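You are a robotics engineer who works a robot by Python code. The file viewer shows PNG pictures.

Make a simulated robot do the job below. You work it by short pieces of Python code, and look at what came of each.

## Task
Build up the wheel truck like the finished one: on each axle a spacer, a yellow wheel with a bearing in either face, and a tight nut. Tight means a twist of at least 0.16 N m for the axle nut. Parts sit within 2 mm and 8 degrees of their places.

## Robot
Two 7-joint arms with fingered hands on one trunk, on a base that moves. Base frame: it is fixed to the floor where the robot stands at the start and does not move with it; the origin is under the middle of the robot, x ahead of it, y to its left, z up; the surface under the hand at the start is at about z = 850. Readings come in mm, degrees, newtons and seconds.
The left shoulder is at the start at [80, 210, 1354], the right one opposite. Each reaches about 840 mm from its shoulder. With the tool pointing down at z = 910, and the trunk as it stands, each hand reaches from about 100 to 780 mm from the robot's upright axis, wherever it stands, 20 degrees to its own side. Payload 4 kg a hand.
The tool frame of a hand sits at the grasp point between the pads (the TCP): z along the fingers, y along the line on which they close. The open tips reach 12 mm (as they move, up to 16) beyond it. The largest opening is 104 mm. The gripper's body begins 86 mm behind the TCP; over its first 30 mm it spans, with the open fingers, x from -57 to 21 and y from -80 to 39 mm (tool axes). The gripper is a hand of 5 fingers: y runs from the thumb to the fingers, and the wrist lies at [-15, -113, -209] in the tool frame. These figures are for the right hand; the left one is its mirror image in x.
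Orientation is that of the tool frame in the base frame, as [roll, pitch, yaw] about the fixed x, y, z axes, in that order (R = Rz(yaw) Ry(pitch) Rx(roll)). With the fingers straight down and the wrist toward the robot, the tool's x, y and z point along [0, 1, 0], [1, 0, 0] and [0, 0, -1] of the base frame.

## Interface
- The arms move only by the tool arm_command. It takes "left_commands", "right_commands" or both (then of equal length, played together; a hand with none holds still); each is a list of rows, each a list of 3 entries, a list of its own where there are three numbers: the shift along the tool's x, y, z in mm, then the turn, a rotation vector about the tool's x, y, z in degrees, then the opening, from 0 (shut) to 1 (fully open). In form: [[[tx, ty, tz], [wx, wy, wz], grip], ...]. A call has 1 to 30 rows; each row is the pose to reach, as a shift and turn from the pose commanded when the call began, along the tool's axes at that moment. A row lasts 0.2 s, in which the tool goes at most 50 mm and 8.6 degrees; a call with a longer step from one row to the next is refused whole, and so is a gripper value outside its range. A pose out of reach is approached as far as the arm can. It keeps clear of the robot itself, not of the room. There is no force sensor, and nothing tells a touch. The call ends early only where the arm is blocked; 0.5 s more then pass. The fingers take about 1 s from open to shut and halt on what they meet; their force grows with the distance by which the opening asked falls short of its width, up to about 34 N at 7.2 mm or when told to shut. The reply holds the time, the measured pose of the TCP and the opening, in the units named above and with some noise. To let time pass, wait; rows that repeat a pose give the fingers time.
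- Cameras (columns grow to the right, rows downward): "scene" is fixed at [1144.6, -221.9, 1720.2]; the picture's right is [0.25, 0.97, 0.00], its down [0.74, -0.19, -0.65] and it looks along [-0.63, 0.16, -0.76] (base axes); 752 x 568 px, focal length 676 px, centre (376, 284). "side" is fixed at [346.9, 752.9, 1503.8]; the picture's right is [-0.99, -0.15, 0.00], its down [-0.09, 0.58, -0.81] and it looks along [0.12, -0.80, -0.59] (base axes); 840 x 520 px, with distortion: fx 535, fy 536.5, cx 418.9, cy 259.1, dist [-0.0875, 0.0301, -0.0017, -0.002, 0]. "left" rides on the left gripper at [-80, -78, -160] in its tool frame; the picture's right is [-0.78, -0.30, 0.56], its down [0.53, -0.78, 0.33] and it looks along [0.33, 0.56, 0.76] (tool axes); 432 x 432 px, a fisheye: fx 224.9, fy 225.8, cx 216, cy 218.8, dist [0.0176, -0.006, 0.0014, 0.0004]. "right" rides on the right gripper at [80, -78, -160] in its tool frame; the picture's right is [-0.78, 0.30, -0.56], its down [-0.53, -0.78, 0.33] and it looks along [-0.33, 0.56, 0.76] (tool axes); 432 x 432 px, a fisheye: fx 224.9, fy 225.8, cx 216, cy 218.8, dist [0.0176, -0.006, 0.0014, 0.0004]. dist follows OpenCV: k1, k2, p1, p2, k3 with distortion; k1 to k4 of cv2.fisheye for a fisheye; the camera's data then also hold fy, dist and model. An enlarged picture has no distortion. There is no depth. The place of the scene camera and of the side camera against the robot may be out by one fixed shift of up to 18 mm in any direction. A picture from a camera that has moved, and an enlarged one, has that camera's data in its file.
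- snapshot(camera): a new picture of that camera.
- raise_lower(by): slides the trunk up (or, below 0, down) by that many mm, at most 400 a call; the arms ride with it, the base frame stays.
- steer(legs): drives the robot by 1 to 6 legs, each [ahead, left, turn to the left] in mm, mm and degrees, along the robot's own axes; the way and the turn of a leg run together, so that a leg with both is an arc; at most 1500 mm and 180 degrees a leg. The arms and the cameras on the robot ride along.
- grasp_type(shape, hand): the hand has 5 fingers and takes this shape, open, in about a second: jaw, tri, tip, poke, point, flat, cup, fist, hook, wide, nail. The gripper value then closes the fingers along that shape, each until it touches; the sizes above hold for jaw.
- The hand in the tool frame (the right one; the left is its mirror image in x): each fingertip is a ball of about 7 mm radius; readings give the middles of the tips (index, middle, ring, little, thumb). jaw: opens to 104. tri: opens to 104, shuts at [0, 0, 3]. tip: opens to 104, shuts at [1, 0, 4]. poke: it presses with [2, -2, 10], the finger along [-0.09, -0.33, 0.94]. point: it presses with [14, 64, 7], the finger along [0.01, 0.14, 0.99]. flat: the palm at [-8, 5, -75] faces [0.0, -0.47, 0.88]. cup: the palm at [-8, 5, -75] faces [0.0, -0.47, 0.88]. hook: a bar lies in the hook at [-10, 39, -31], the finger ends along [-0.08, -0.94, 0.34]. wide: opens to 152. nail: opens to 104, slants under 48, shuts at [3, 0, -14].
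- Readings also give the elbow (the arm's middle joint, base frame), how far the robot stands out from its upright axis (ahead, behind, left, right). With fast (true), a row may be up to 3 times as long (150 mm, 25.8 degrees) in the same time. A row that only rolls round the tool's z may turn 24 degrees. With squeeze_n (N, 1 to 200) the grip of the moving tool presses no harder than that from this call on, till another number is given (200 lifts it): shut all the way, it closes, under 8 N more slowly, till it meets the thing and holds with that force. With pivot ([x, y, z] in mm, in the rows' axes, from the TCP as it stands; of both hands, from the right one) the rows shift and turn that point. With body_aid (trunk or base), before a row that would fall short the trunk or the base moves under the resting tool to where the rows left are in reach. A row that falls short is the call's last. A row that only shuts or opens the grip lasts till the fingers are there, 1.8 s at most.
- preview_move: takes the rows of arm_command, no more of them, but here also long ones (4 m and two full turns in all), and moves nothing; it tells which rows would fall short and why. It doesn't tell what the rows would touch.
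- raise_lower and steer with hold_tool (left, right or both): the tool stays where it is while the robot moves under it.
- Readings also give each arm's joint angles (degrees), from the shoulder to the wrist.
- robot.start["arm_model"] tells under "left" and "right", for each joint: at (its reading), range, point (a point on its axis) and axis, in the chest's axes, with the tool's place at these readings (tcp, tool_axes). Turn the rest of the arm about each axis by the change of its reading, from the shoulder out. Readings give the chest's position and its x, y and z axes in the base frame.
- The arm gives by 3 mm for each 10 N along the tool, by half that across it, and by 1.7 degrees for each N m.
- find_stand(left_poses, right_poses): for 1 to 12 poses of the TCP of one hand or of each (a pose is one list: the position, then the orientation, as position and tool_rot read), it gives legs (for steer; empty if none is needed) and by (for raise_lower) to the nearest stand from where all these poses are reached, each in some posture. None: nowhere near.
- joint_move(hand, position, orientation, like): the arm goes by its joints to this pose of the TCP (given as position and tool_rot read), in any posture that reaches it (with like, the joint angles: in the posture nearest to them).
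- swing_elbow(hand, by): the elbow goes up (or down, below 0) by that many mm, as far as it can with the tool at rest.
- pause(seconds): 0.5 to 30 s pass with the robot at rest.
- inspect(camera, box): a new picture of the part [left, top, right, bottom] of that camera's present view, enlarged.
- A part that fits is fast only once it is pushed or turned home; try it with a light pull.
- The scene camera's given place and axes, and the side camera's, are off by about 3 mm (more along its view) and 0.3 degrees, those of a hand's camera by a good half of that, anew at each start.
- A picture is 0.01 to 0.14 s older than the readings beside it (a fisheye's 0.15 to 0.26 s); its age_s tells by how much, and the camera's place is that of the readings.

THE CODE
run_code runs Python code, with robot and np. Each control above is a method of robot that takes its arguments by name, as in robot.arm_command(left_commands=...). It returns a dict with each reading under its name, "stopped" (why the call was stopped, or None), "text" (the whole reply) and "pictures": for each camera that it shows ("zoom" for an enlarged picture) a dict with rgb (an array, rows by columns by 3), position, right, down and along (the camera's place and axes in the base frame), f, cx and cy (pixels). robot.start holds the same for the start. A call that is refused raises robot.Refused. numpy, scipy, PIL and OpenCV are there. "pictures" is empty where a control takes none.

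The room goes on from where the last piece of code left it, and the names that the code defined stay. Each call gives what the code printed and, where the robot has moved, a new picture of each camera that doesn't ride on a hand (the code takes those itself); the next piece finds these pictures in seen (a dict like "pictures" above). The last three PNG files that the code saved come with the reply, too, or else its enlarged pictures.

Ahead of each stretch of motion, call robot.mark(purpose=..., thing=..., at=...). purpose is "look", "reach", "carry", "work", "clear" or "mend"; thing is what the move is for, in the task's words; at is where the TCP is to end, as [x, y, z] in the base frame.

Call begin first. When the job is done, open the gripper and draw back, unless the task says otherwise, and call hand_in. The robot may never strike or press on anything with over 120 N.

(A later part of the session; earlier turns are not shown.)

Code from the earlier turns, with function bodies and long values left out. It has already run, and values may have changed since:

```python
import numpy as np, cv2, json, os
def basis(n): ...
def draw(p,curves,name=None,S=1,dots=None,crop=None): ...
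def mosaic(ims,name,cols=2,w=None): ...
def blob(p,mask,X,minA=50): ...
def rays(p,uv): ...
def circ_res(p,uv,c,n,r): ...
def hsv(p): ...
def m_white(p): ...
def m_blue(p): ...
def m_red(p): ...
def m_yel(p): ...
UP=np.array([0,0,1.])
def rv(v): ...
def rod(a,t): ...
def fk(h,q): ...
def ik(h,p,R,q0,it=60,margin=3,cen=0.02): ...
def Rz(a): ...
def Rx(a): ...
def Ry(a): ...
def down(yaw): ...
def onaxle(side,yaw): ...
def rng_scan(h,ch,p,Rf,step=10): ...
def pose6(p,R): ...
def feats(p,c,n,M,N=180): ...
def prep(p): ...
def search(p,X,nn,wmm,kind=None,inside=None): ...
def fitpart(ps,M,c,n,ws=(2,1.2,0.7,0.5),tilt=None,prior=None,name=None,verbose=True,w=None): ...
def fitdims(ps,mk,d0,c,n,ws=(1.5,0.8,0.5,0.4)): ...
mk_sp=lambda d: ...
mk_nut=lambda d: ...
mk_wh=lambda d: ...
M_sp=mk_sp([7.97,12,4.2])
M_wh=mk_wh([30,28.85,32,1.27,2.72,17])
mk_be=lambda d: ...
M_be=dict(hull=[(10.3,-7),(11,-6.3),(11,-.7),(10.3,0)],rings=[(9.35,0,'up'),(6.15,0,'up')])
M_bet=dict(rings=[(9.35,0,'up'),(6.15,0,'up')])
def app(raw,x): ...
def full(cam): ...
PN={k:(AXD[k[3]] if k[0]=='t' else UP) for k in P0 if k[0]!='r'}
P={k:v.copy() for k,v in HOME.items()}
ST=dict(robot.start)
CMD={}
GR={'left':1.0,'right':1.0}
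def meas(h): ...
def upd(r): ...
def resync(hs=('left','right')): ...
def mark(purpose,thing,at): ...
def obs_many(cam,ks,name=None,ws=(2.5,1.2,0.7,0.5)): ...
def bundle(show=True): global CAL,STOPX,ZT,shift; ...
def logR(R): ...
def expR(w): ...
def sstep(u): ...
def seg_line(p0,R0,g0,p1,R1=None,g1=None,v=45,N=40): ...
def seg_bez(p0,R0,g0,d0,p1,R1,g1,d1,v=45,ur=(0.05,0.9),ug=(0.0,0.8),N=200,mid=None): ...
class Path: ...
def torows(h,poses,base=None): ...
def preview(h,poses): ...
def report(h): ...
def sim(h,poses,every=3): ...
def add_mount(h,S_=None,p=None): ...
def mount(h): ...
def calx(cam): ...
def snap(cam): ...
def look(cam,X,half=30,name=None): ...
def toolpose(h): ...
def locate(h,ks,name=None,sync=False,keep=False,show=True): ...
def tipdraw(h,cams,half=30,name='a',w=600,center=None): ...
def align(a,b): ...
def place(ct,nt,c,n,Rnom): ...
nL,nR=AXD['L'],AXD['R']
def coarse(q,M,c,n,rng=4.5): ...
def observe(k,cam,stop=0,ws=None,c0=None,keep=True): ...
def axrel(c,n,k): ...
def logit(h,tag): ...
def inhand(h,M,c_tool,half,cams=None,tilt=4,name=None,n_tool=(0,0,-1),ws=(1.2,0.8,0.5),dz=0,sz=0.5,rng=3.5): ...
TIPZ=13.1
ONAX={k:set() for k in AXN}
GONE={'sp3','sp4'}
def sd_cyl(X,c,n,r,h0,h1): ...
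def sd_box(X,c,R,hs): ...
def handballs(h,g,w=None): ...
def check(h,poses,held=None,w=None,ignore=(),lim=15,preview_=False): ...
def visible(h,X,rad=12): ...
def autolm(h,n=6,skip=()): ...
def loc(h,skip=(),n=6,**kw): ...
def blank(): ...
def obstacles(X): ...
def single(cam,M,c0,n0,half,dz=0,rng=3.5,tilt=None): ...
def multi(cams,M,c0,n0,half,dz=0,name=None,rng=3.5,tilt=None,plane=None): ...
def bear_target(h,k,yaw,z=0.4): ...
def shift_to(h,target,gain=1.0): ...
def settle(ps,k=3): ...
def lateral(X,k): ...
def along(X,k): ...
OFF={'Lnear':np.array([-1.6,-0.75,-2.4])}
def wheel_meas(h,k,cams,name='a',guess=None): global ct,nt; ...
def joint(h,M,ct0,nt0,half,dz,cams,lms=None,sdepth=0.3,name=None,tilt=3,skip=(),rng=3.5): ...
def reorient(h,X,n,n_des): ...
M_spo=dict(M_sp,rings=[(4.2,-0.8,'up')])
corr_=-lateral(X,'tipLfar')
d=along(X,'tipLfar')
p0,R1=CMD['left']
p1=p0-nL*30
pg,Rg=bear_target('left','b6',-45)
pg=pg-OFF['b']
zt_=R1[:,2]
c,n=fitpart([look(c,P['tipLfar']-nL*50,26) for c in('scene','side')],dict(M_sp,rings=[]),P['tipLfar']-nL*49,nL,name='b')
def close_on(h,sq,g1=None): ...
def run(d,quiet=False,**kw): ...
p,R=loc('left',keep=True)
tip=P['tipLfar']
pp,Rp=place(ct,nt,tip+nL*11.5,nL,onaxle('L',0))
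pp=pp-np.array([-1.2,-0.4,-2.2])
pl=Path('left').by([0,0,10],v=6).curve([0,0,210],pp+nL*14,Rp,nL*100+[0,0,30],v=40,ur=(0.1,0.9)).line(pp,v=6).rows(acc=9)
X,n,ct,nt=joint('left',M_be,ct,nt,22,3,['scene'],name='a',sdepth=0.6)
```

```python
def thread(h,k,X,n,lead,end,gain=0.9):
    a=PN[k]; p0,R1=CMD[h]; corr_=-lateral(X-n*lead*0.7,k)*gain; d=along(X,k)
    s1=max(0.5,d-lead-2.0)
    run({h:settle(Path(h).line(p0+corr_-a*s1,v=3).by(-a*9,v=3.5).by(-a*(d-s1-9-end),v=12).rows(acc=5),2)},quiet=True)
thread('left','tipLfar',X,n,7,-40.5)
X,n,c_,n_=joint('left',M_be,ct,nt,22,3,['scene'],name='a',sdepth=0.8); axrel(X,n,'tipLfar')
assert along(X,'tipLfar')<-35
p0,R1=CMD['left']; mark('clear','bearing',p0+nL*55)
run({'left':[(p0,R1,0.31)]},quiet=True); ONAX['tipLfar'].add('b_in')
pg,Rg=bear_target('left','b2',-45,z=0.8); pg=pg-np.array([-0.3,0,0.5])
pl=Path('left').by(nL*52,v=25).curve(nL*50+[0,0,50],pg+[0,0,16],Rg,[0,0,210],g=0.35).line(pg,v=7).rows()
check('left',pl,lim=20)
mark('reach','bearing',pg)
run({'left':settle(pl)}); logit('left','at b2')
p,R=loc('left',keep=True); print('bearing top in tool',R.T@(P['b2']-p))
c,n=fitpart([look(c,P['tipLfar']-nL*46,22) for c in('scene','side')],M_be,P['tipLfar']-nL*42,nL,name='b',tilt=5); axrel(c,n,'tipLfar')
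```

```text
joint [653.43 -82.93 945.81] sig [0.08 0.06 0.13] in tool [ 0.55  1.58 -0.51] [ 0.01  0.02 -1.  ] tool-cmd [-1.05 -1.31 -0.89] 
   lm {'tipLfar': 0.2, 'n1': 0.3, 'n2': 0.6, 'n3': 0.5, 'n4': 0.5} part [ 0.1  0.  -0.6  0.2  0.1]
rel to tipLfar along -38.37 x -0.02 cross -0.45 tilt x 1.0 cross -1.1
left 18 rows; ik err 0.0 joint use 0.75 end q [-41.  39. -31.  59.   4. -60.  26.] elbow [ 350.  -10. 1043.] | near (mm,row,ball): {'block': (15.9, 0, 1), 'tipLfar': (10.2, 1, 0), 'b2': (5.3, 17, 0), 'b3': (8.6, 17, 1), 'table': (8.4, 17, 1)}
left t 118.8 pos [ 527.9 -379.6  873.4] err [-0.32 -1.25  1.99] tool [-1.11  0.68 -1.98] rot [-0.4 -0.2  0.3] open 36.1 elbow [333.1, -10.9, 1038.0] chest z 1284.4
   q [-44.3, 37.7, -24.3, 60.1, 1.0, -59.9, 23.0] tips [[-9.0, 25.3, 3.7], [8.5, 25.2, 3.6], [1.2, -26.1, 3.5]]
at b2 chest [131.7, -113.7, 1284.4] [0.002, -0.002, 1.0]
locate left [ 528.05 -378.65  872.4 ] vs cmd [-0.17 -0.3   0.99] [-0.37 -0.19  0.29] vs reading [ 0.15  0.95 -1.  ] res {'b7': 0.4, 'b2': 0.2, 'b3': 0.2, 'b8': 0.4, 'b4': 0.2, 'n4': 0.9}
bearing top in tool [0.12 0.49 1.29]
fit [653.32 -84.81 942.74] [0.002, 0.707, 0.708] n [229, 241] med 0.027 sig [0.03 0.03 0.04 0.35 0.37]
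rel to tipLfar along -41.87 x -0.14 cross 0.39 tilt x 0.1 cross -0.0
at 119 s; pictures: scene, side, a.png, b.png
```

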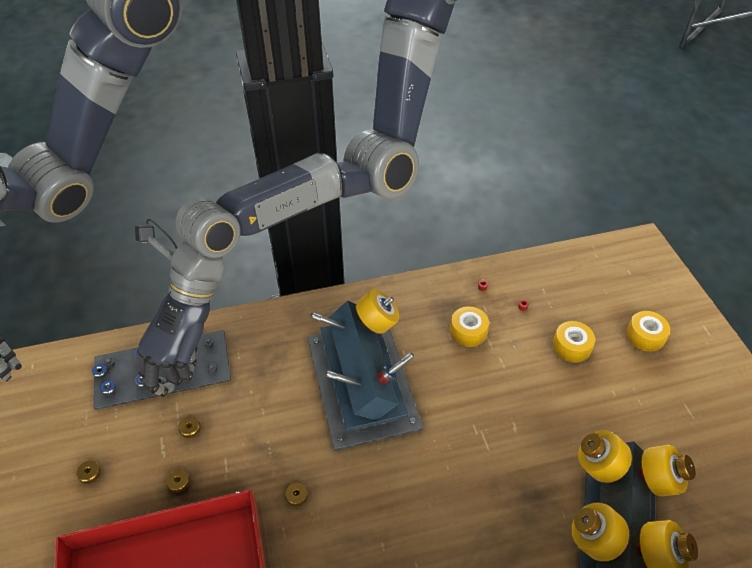

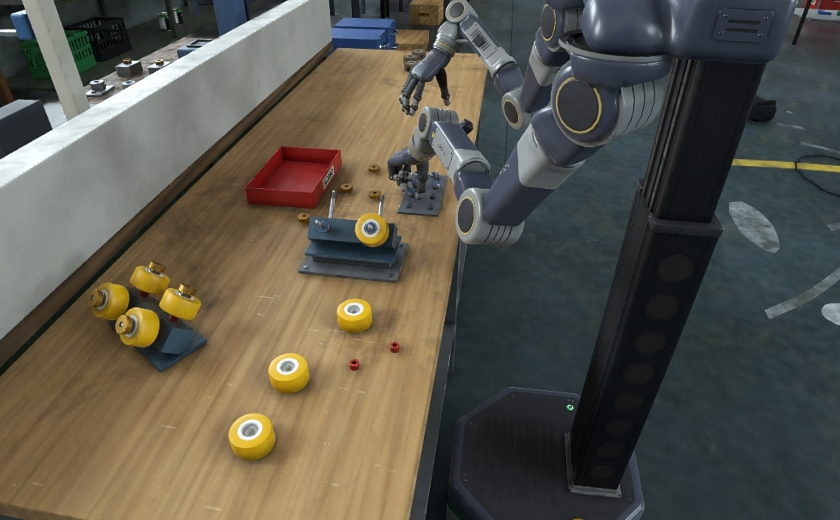

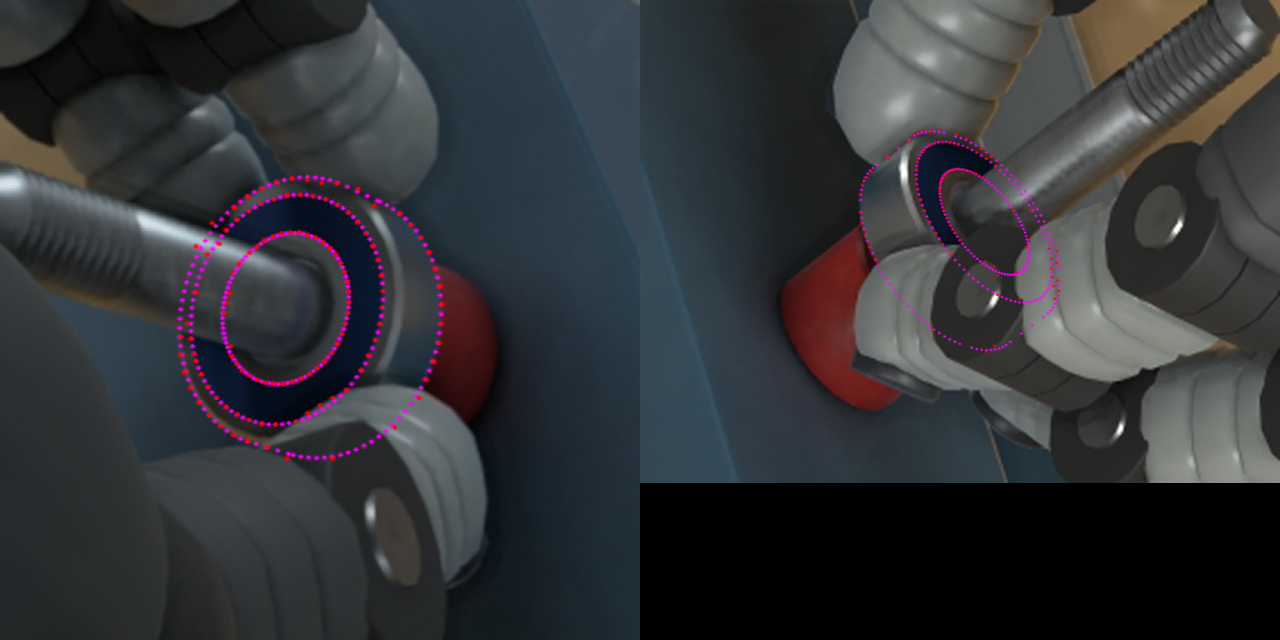

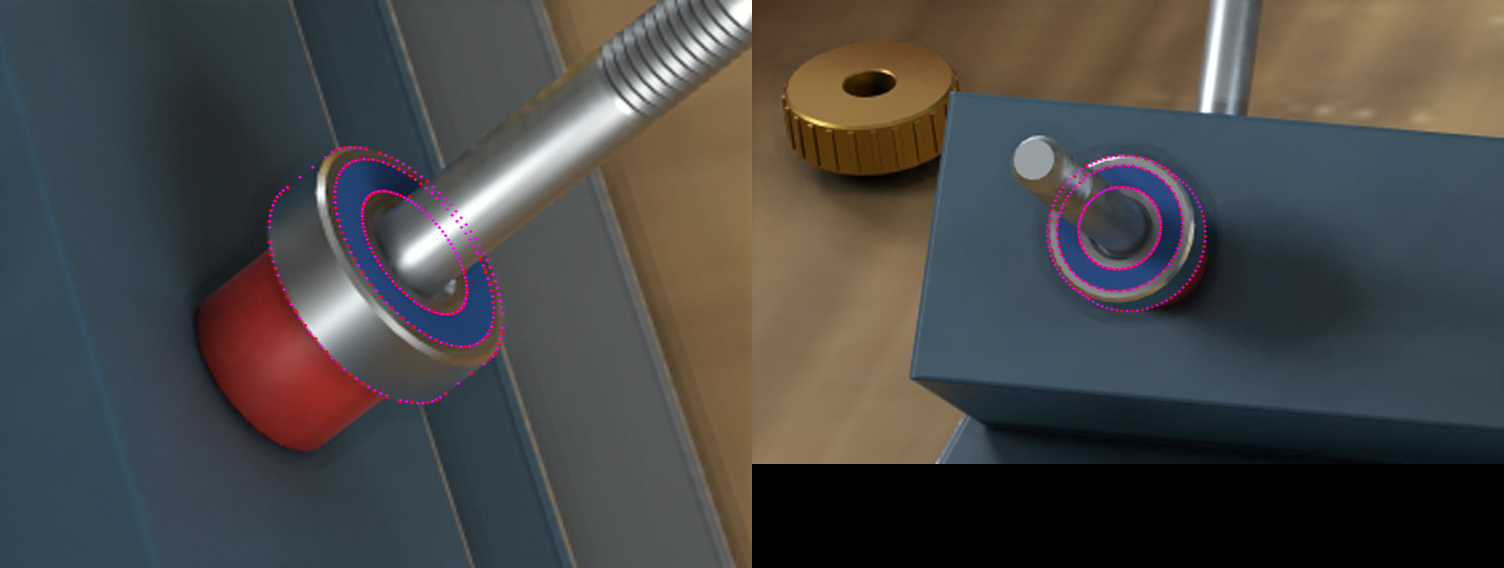

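```python
CMD['left']=CMD['left']; p0,R1=CMD['left']; p1=p0-[0,0,0.6]
run({'left':[(p1,R1,0.30),(p1,R1,0.0),(p1,R1,0.0)]},squeeze_n=8,quiet=True); GONE.add('b2')
p,R=loc('left',keep=True); loc('right',show=False)
X,n=multi(['left','right'],M_be,P['b2'],UP,22,3,'b',tilt=3,plane=1)
ct,nt=R.T@(X-p),R.T@n; print('in tool',ct,nt,ST['left_opening'])
assert -1.3<ct[2]<1.5
wk='w4'
pp,Rp=place(ct,nt,P[wk]+UP*(TIPZ-ct[2]+4),UP,down(10)); pp=pp-np.array([-1.2,-1.0,-2.6])
pl=Path('left').by([0,0,10],v=6).curve([0,10,210],pp+UP*14,Rp,[0,-30,130],v=44).line(pp,v=7).rows(acc=9)
check('left',pl,held=(ct,nt,11,7),w=22,ignore=('b3','b7'),lim=25)
mark('carry','bearing',pp-[0,0,6])
run({'left':settle(pl)}); logit('left','over w4')
X,n,ct,nt=joint('left',M_be,ct,nt,22,3,['side'],lms=['w4','w3'],name='a',sdepth=0.6); print('rel seat',X-P[wk],'middle',X-n*3.5-P[wk],n)
```

```text
locate left [ 527.18 -378.5   871.74] vs cmd [-1.04 -0.15  0.93] [-0.36 -0.16  0.29] vs reading [ 0.28  0.1  -0.76] res {'b7': 0.2, 'b3': 0.3, 'b8': 0.6, 'b4': 0.2, 'n4': 0.6}
multi [ 529.33 -379.34  871.18] miss {'left': 0.07, 'right': 0.07} n [[0.02, -0.019, 1.0], [0.011, -0.022, 1.0]]
in tool [0.94 2.11 0.57] [-0.    0.03 -1.  ] 16.0
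left 26 rows; ik err 0.0 joint use 0.87 end q [ 31.  24.   9.  83.  16. -73. -31.] elbow [ 300.  147. 1003.] | near (mm,row,ball): {'table': (10.8, 0, 1), 'w4': (6.5, 25, 0)}
left t 127.9 pos [634.5 339.3 898.5] err [ 0.14  1.34 -3.12] tool [1.31 0.27 3.12] rot [ 0.07 -0.19 -0.11] open 16.3 elbow [305.1, 140.2, 1005.7] chest z 1284.6
   q [26.0, 23.9, 15.9, 83.0, 14.4, -72.9, -32.6] tips [[-7.1, 13.0, 3.3], [8.3, 15.7, 3.3], [-1.7, -15.3, 2.5]]
over w4 chest [131.2, -110.8, 1284.6] [0.0021, -0.0005, 1.0]
joint [634.6  339.99 898.6 ] sig [0.06 0.06 0.09] in tool [ 0.93  1.96 -0.02] [-0.    0.02 -1.  ] tool-cmd [-1.53  0.77 -3.1 ] 
   lm {'w4': 0.2, 'w3': 0.2} part [-0.1 -0.2 -0.9  0.3  0.2]
rel seat [-0.5   1.73 16.6 ] middle [-0.44  1.74 13.1 ] [-0.02 -0.    1.  ]
at 128 s; pictures: scene, side, b.png, a.png
```

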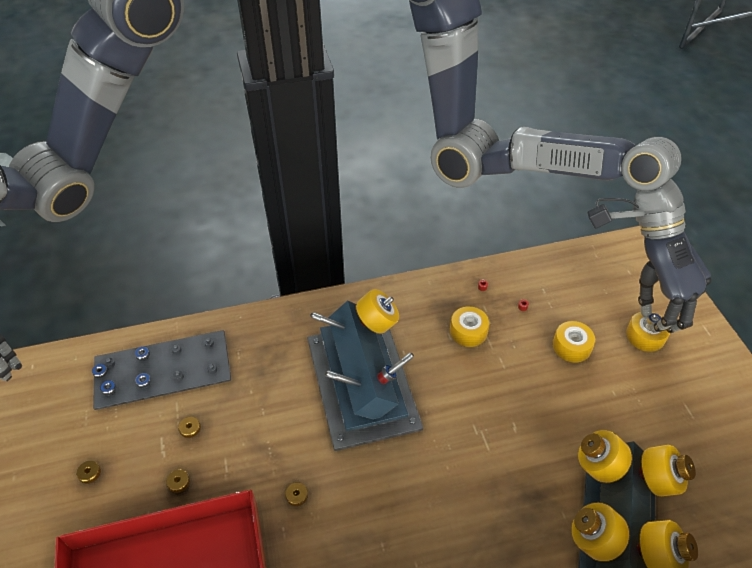

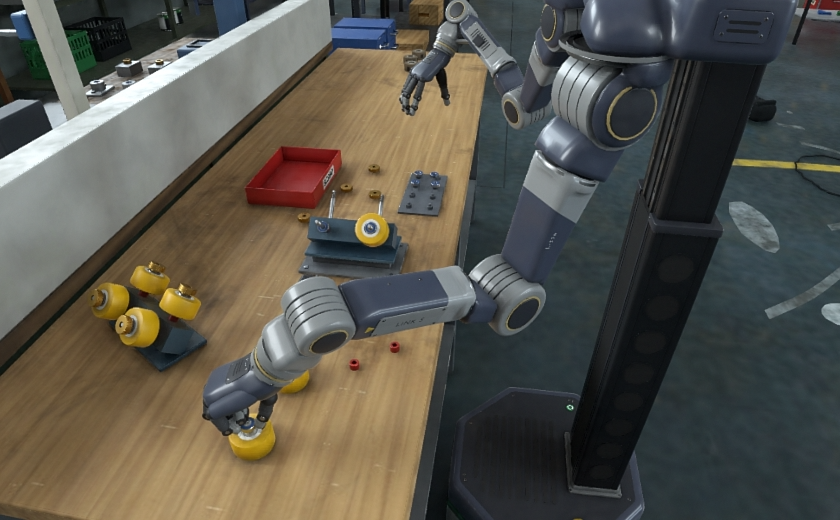

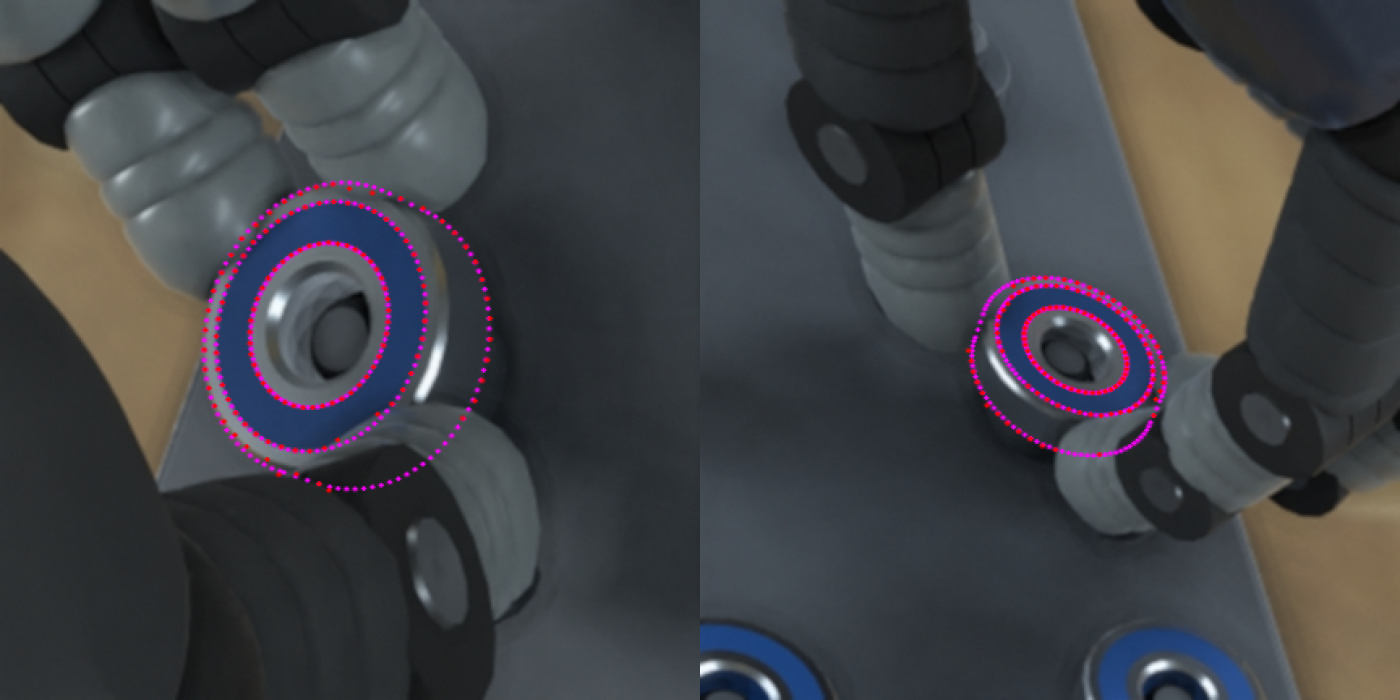

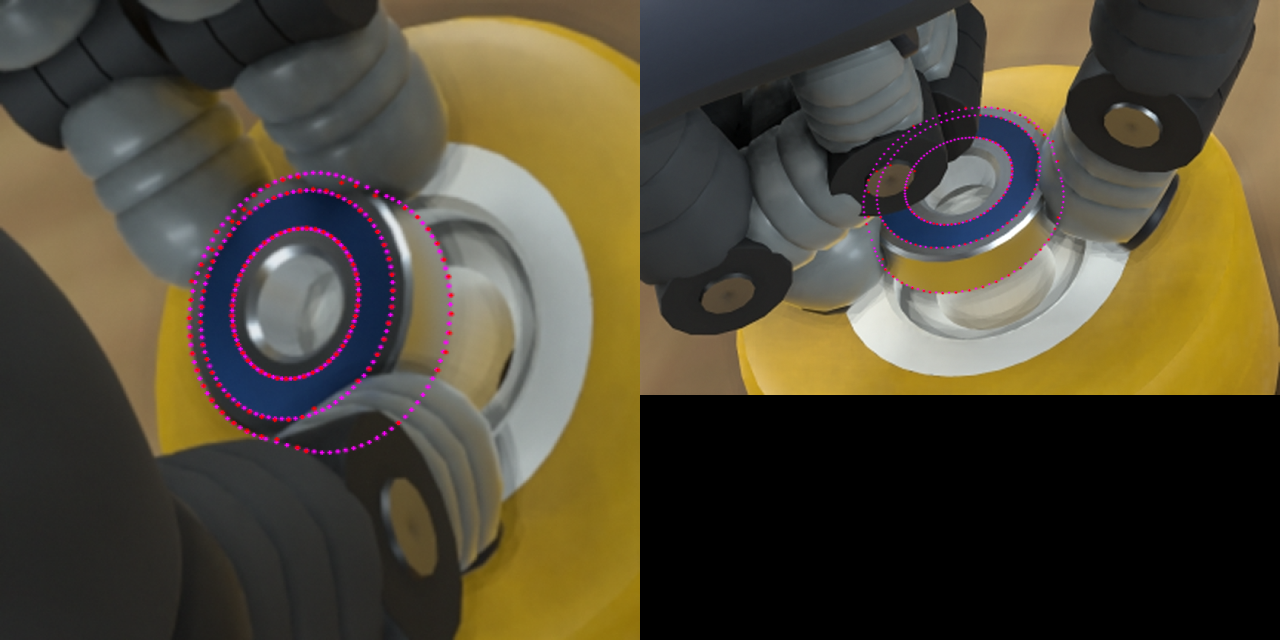

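```python
p0,R1=CMD['left']; p1=p0+[0.4,-1.2,-3.0]
run({'left':settle([(p0+(p1-p0)*0.6,R1,0.0),(p1,R1,0.0)])},quiet=True)
X,n,ct,nt=joint('left',M_be,ct,nt,22,3,['side'],lms=['w4','w3'],name='b',sdepth=0.6); e=X-n*4.5-P[wk]; print('rel seat',X-P[wk],'low',e,n)
if np.hypot(*e[:2])<0.9:
    run({'left':[(p1,R1,0.27),(p1,R1,0.27)]},quiet=True)
    p,R=locate('left',['w4','w3'])
    X,n=multi(['left','side'],M_bet,P[wk]+UP*3,UP,24,2,'a',tilt=6); print('rel seat',X-P[wk],n)
```

```text
joint [636.48 338.92 895.36] sig [0.09 0.06 0.1 ] in tool [ 0.92  1.83 -0.09] [ 0.    0.02 -1.  ] tool-cmd [ 0.08  0.93 -3.41] 
   lm {'w4': 1.5, 'w3': 0.3} part [ 0.4  0.9 -0.2 -2.  -0.5]
rel seat [ 1.38  0.67 13.37] low [1.45 0.66 8.87] [-0.02  0.    1.  ]
at 129 s; pictures: scene, side, b.png
```

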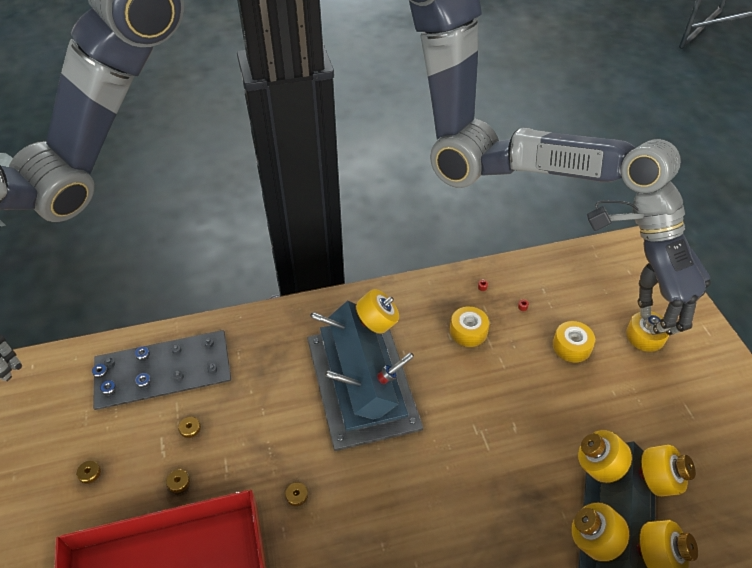

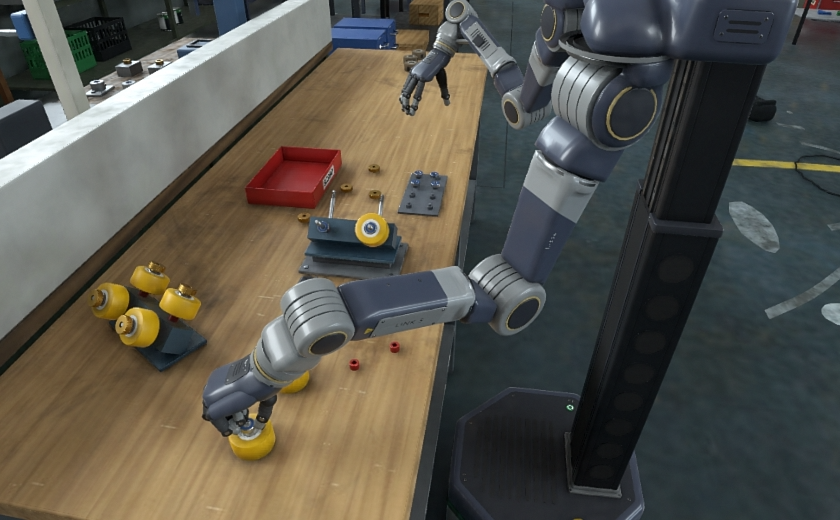

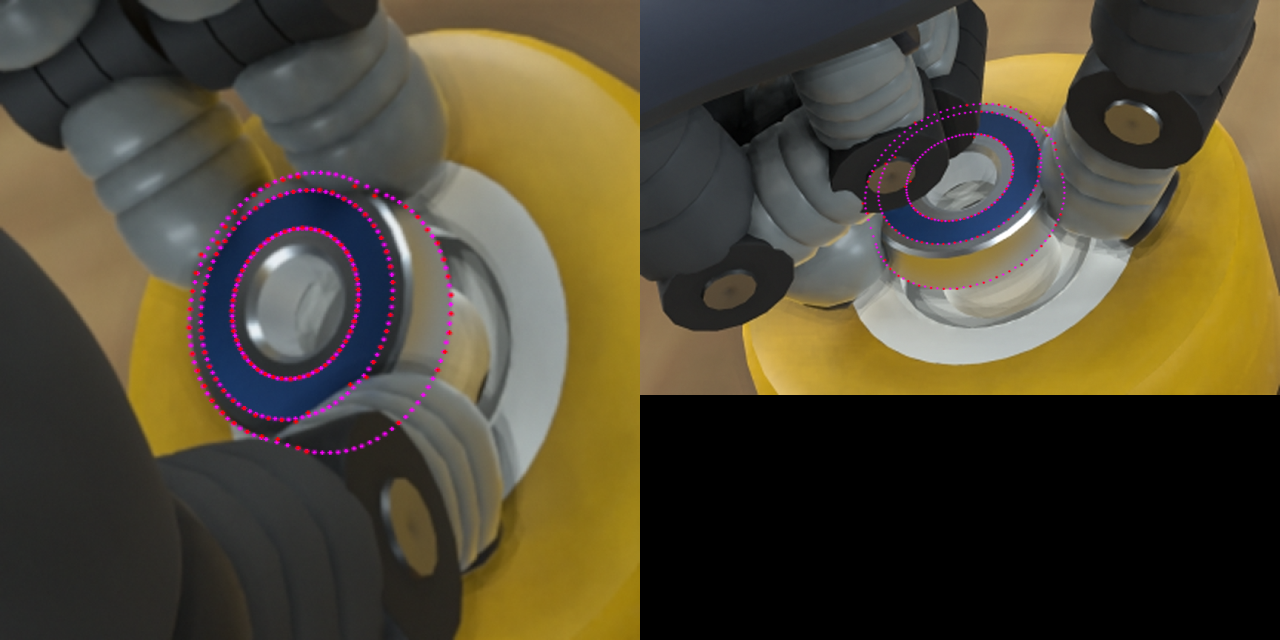

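```python
print(ST['chest position'],ST['chest axes'],ST['left_joint angles'])
p0,R1=CMD['left']; p1=p0+[-0.9,-0.5,0]
run({'left':settle([(p1,R1,0.0)])},quiet=True); print(ST['chest position'],ST['chest axes'],ST['left_joint angles'])
X,n,ct,nt=joint('left',M_be,ct,nt,22,3,['side'],lms=['w4','w3'],name='b',sdepth=0.6); e=X-n*4.5-P[wk]; print('rel seat',X-P[wk],'low',e,n)
if np.hypot(*e[:2])<0.95:
    run({'left':[(p1,R1,0.27),(p1,R1,0.27)]},quiet=True)
    p,R=locate('left',['w4','w3'])
    X,n=multi(['left','side'],M_bet,P[wk]+UP*3,UP,24,2,'a',tilt=6); print('rel seat',X-P[wk],n)
```

```text
[131.2, -110.8, 1284.6] [[1.0, 0.0034, -0.0021], [-0.0034, 1.0, 0.0005], [0.0021, -0.0005, 1.0]] [25.8, 23.7, 15.9, 82.6, 14.4, -72.2, -32.6]
[131.3, -110.8, 1284.6] [[1.0, 0.0034, -0.0021], [-0.0034, 1.0, 0.0005], [0.0021, -0.0005, 1.0]] [25.8, 23.5, 15.9, 83.0, 14.4, -72.4, -32.5]
joint [635.31 337.87 895.39] sig [0.08 0.06 0.1 ] in tool [ 1.06  1.91 -0.07] [ 0.01  0.02 -1.  ] tool-cmd [-0.25  0.23 -3.36] 
   lm {'w4': 0.5, 'w3': 0.2} part [ 0.3  0.8  0.2 -1.4 -0.5]
rel seat [ 0.21 -0.39 13.4 ] low [ 0.27 -0.42  8.9 ] [-0.01  0.01  1.  ]
locate left [633.72 336.64 895.36] vs cmd [-0.14  0.38 -3.26] [ 0.07 -0.08 -0.12] vs reading [-0.28 -1.66  0.06] res {'w4': 0.3, 'w3': 0.2}
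multi [635.02 338.51 884.05] miss {'left': 0.07, 'side': 0.08} n [[0.006, 0.004, 1.0], [-0.001, 0.001, 1.0]]
rel seat [-0.08  0.26  2.06] [0.01 0.   1.  ]
at 132 s; pictures: scene, side, b.png, a.png
```

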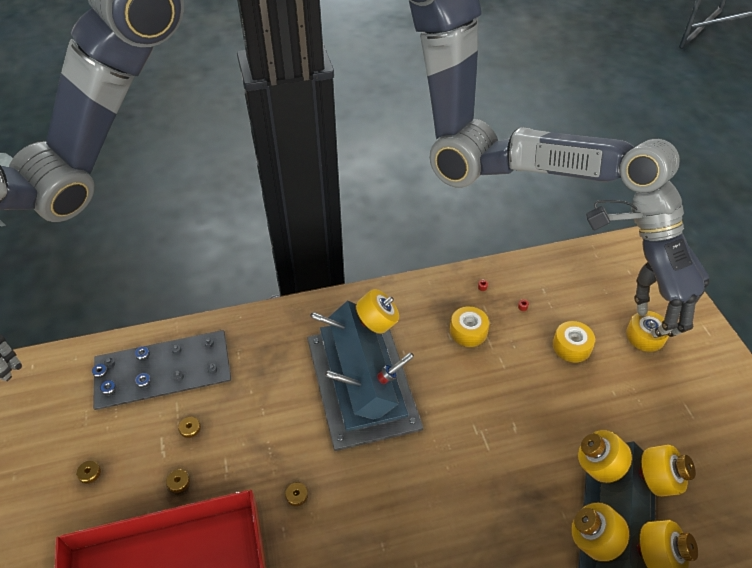

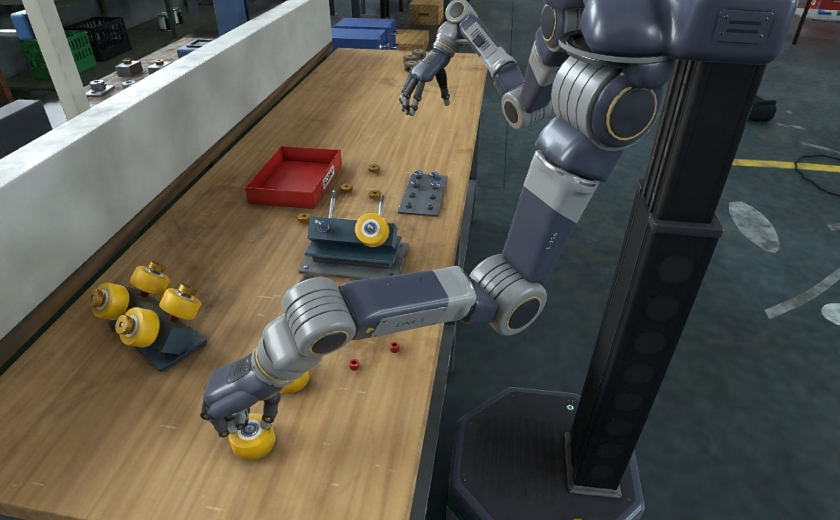

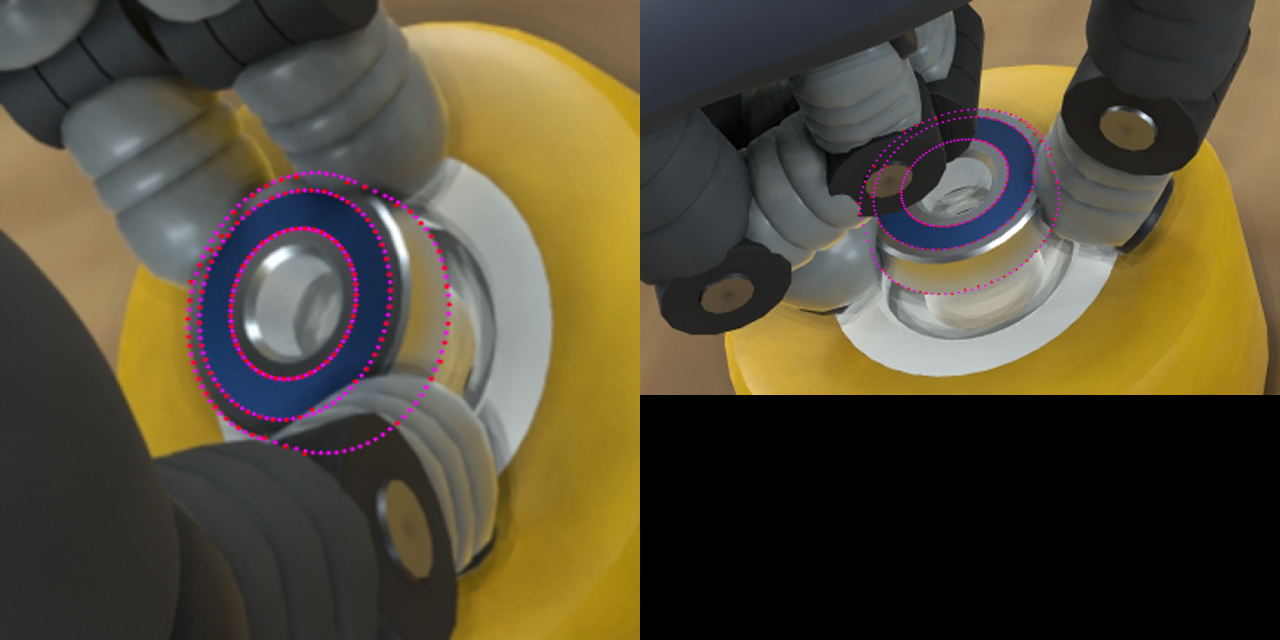

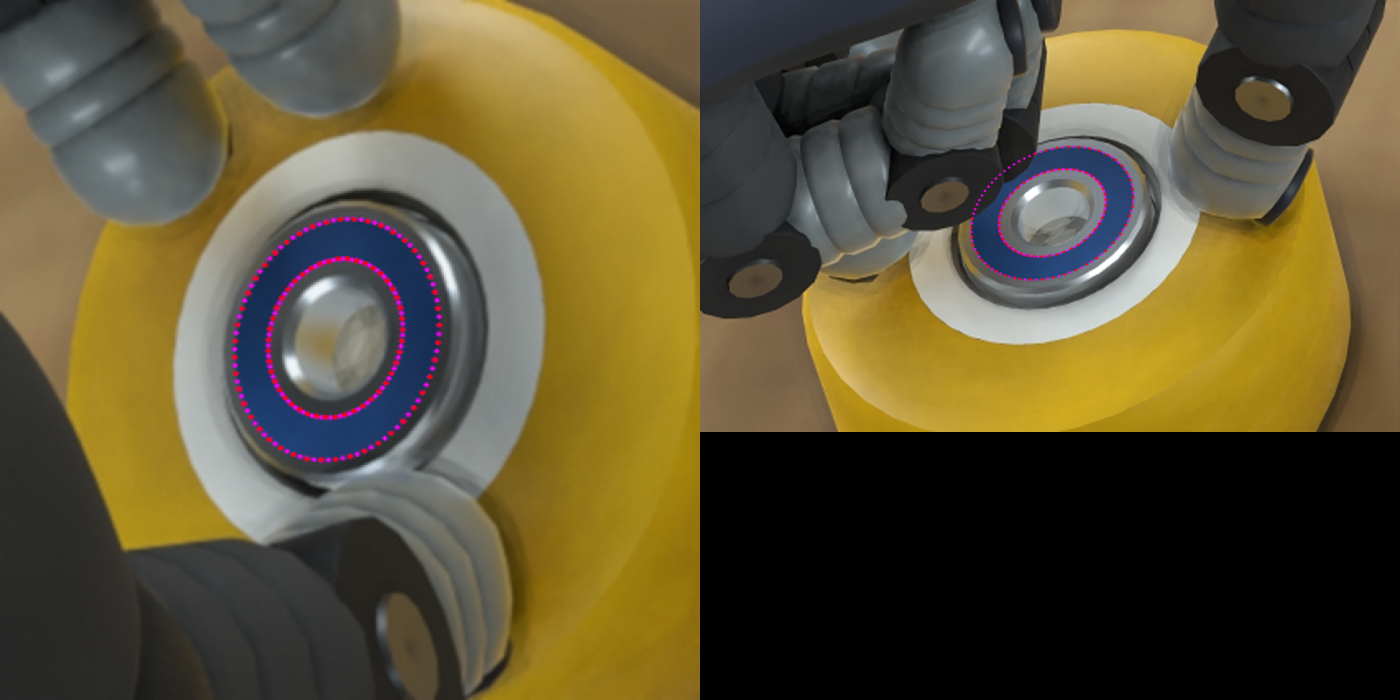

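```python
def grip_wheel(h,wk):
    global ct,nt
    p,R=toolpose(h); p0,R1=CMD[h]; tgt=P[wk]-R@[0,0.3,-12.3]; p1=shift_to(h,tgt)
    mark('reach','yellow wheel',tgt)
    up=np.r_[p1[:2],p0[2]+1.5]
    rows=[(up,R1,0.5),(up,R1,0.77),(up,R1,0.77)]; pa=Path(h); pa.pts=[(up,R1,0.77,45)]
    run({h:rows+pa.line(p1,v=10).rows()+[(p1,R1,0.66),(p1,R1,0.0),(p1,R1,0.0),(p1,R1,0.0)]},squeeze_n=20,quiet=True)
    print('opening',ST[h+'_opening'],[ST[h+'_fingertips'][i] for i in(0,1,4)]); GONE.add(wk)
    p,R=loc(h,show=False)
    X,n,ct,nt=joint(h,M_wh,R.T@(P[wk]-p),R.T@UP,42,12,['scene','side'],name='b',sdepth=2); print('moved',X-P[wk])
grip_wheel('left','w4')
tip=P['tipLfar']
pp,Rp=place(ct+[0.6,0.6,0],nt,tip+nL*34,nL,onaxle('L',0)); pp=pp-np.array([-1.3,-1.0,-2.4])
pl=Path('left').by([0,0,14],v=10).curve([0,0,80],pp+nL*14,Rp,nL*70,v=36).line(pp,v=8).rows(acc=8)
check('left',pl,held=(ct,nt,30,32),w=60,lim=25)
assert -14.5<ct[2]<-10
mark('carry','yellow wheel',pp-nL*49)
run({'left':settle(pl)})
X,n,ct,nt=joint('left',M_wh,ct,nt,42,12,['scene','right'],name='a',sdepth=1.0); axrel(X,n,'tipLfar')
```

```text
opening 49.3 [[-9.3, 31.7, 3.9], [9.4, 33.7, 4.3], [-0.2, -34.1, 3.5]]
joint [634.73 338.26 882.1 ] sig [0.06 0.06 0.08] in tool [  0.91   0.95 -13.16] [-0.01  0.03 -1.  ] tool-cmd [-0.92 -0.64 -4.03] 
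   lm {'w3': 0.1} part [ 0.2  0.2 -0.4 -0.3 -0.3 -0.8  0.1]
moved [-0.36  0.    0.11]
left 18 rows; ik err 0.0 joint use 0.80 end q [  5.  15.  -3.  98.  39. -70.  15.] elbow [265. 105. 990.] | near (mm,row,ball): {'table': (8.3, 0, 47), 'tipLfar': (24.7, 17, 56)}
left t 140.0 pos [653.7 -41.3 990.1] err [ 0.1  -0.42 -0.75] tool [0.24 0.07 0.83] rot [-0.28 -0.2  -0.22] open 48.9 elbow [263.7, 88.3, 987.5] chest z 1284.3
   q [-6.4, 14.5, 10.9, 98.6, 37.3, -71.5, 13.1] tips [[-9.2, 30.5, 4.1], [9.4, 33.7, 4.3], [0.0, -34.9, 3.3]]
joint [653.55 -31.5  997.31] sig [0.11 0.08 0.14] in tool [  1.45   0.13 -13.25] [ 0.01  0.03 -1.  ] tool-cmd [ 0.28 -1.09 -1.79] 
   lm {'w1': 0.1, 'n1': 0.3, 'n2': 0.2, 'n3': 0.3, 'n4': 0.3} part [ 0.   0.2 -0.2  0.5 -7.4  1.9  1.6]
rel to tipLfar along 34.41 x 0.10 cross -0.50 tilt x -0.2 cross 1.0
at 140 s; pictures: scene, side, b.png, a.png
```

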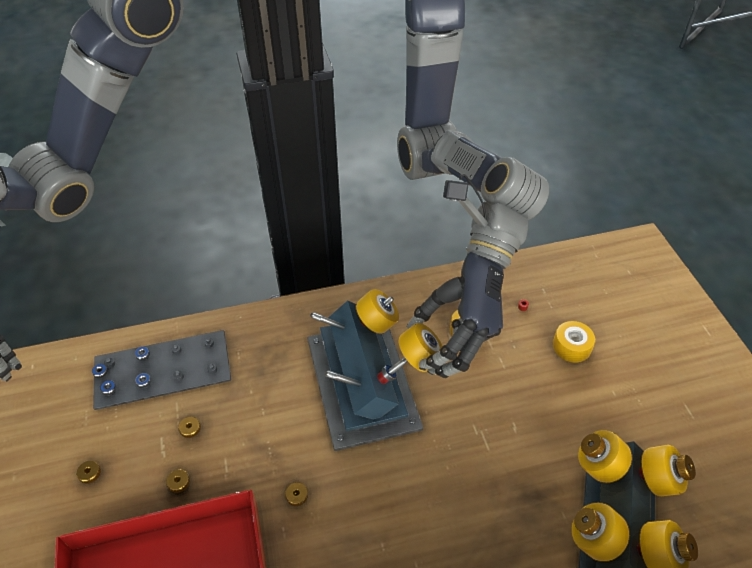

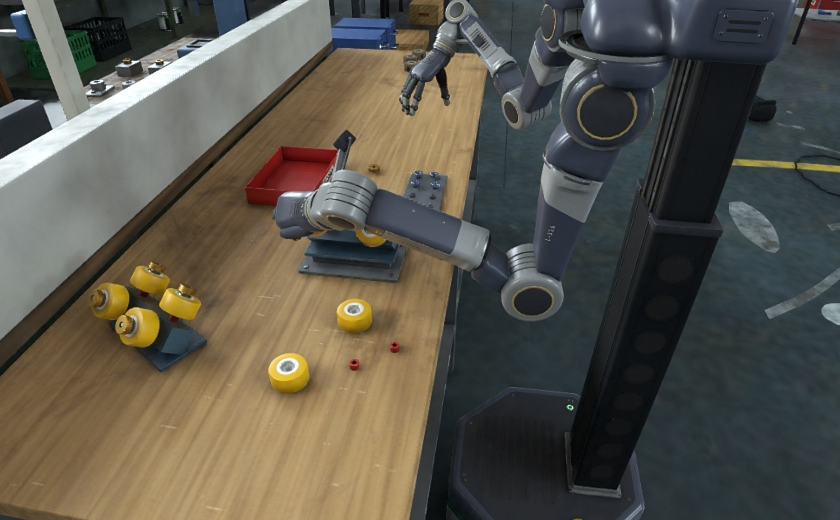

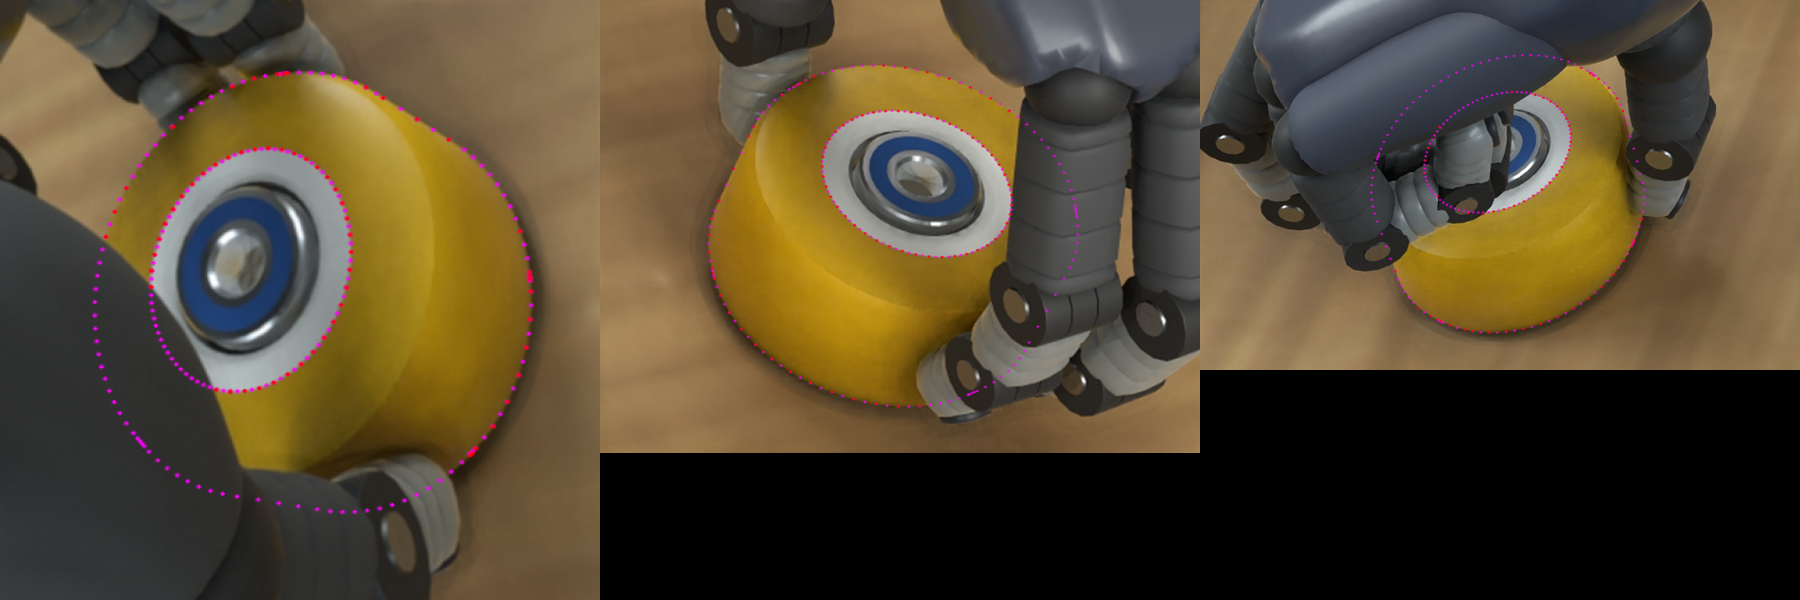

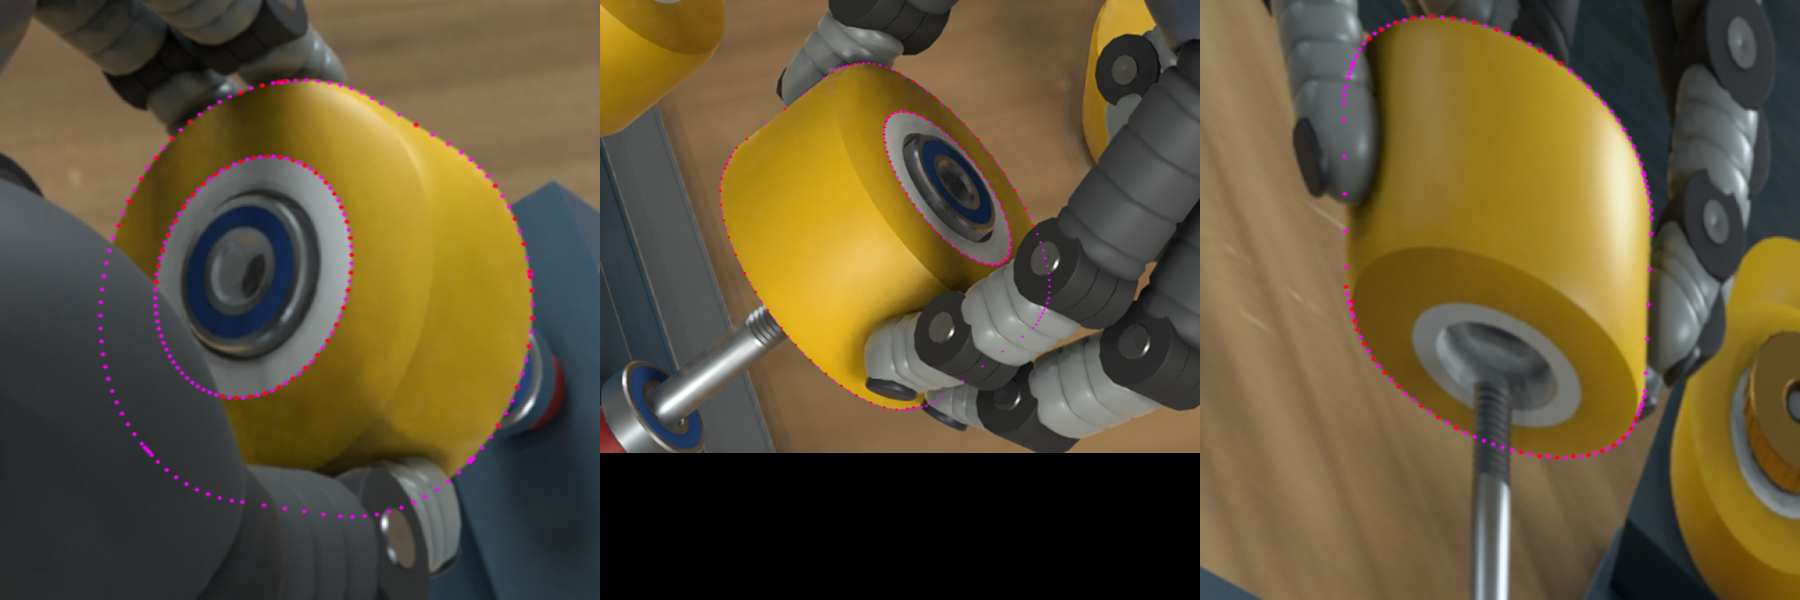

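```python
X,n,ct,nt=joint('left',M_wh,ct,nt,42,12,['scene'],sdepth=1.0); axrel(X,n,'tipLfar')
def wheel_in(h,k,X,n,to=6.0):
    a=PN[k]; p1,R1=reorient(h,X,n,a); d=along(X,k); c=-lateral(X,k)
    run({h:settle(Path(h).line(p1+c-a*6,R1,v=7).by(-a*(d-6-to),v=7).rows(acc=4))},quiet=True)
wheel_in('left','tipLfar',X,n)
X,n,ct,nt=joint('left',M_wh,ct,nt,42,12,['scene'],name='a',sdepth=0.3); axrel(X,n,'tipLfar')
Xb,nb=multi(['left','scene'],M_bet,X+n*2.1,n,20,0,None,tilt=4,plane=2); axrel(Xb,nb,'tipLfar')
```

```text
joint [653.89 -31.65 996.8 ] sig [0.1  0.08 0.16] in tool [  1.73   0.39 -12.77] [ 0.01  0.03 -1.  ] tool-cmd [ 0.33 -1.1  -1.77] 
   lm {'w1': 0.2, 'n1': 0.5, 'n2': 0.4, 'n3': 0.4, 'n4': 0.3} part [-0.2 -0.   0.6 -0.2 -0.1]
rel to tipLfar along 33.94 x 0.43 cross -0.24 tilt x -0.1 cross 1.0
joint [652.95 -50.11 976.71] sig [0.13 0.08 0.19] in tool [  1.68   0.3  -12.75] [ 0.01  0.03 -1.  ] tool-cmd [-0.11  0.07 -1.93] 
   lm {'n1': 0.5, 'n2': 0.3, 'n3': 0.3, 'n4': 0.5} part [ 0.   0.  -0.1  0.1  0.1]
rel to tipLfar along 6.69 x -0.50 cross 0.91 tilt x -0.1 cross 0.3
multi [653.02 -48.42 977.98] miss {'left': 0.03, 'scene': 0.03} n [[0.002, 0.711, 0.703], [0.001, 0.709, 0.705]]
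rel to tipLfar along 8.78 x -0.43 cross 1.20 tilt x 0.1 cross 0.3
at 142 s; pictures: scene, side, a.png
```

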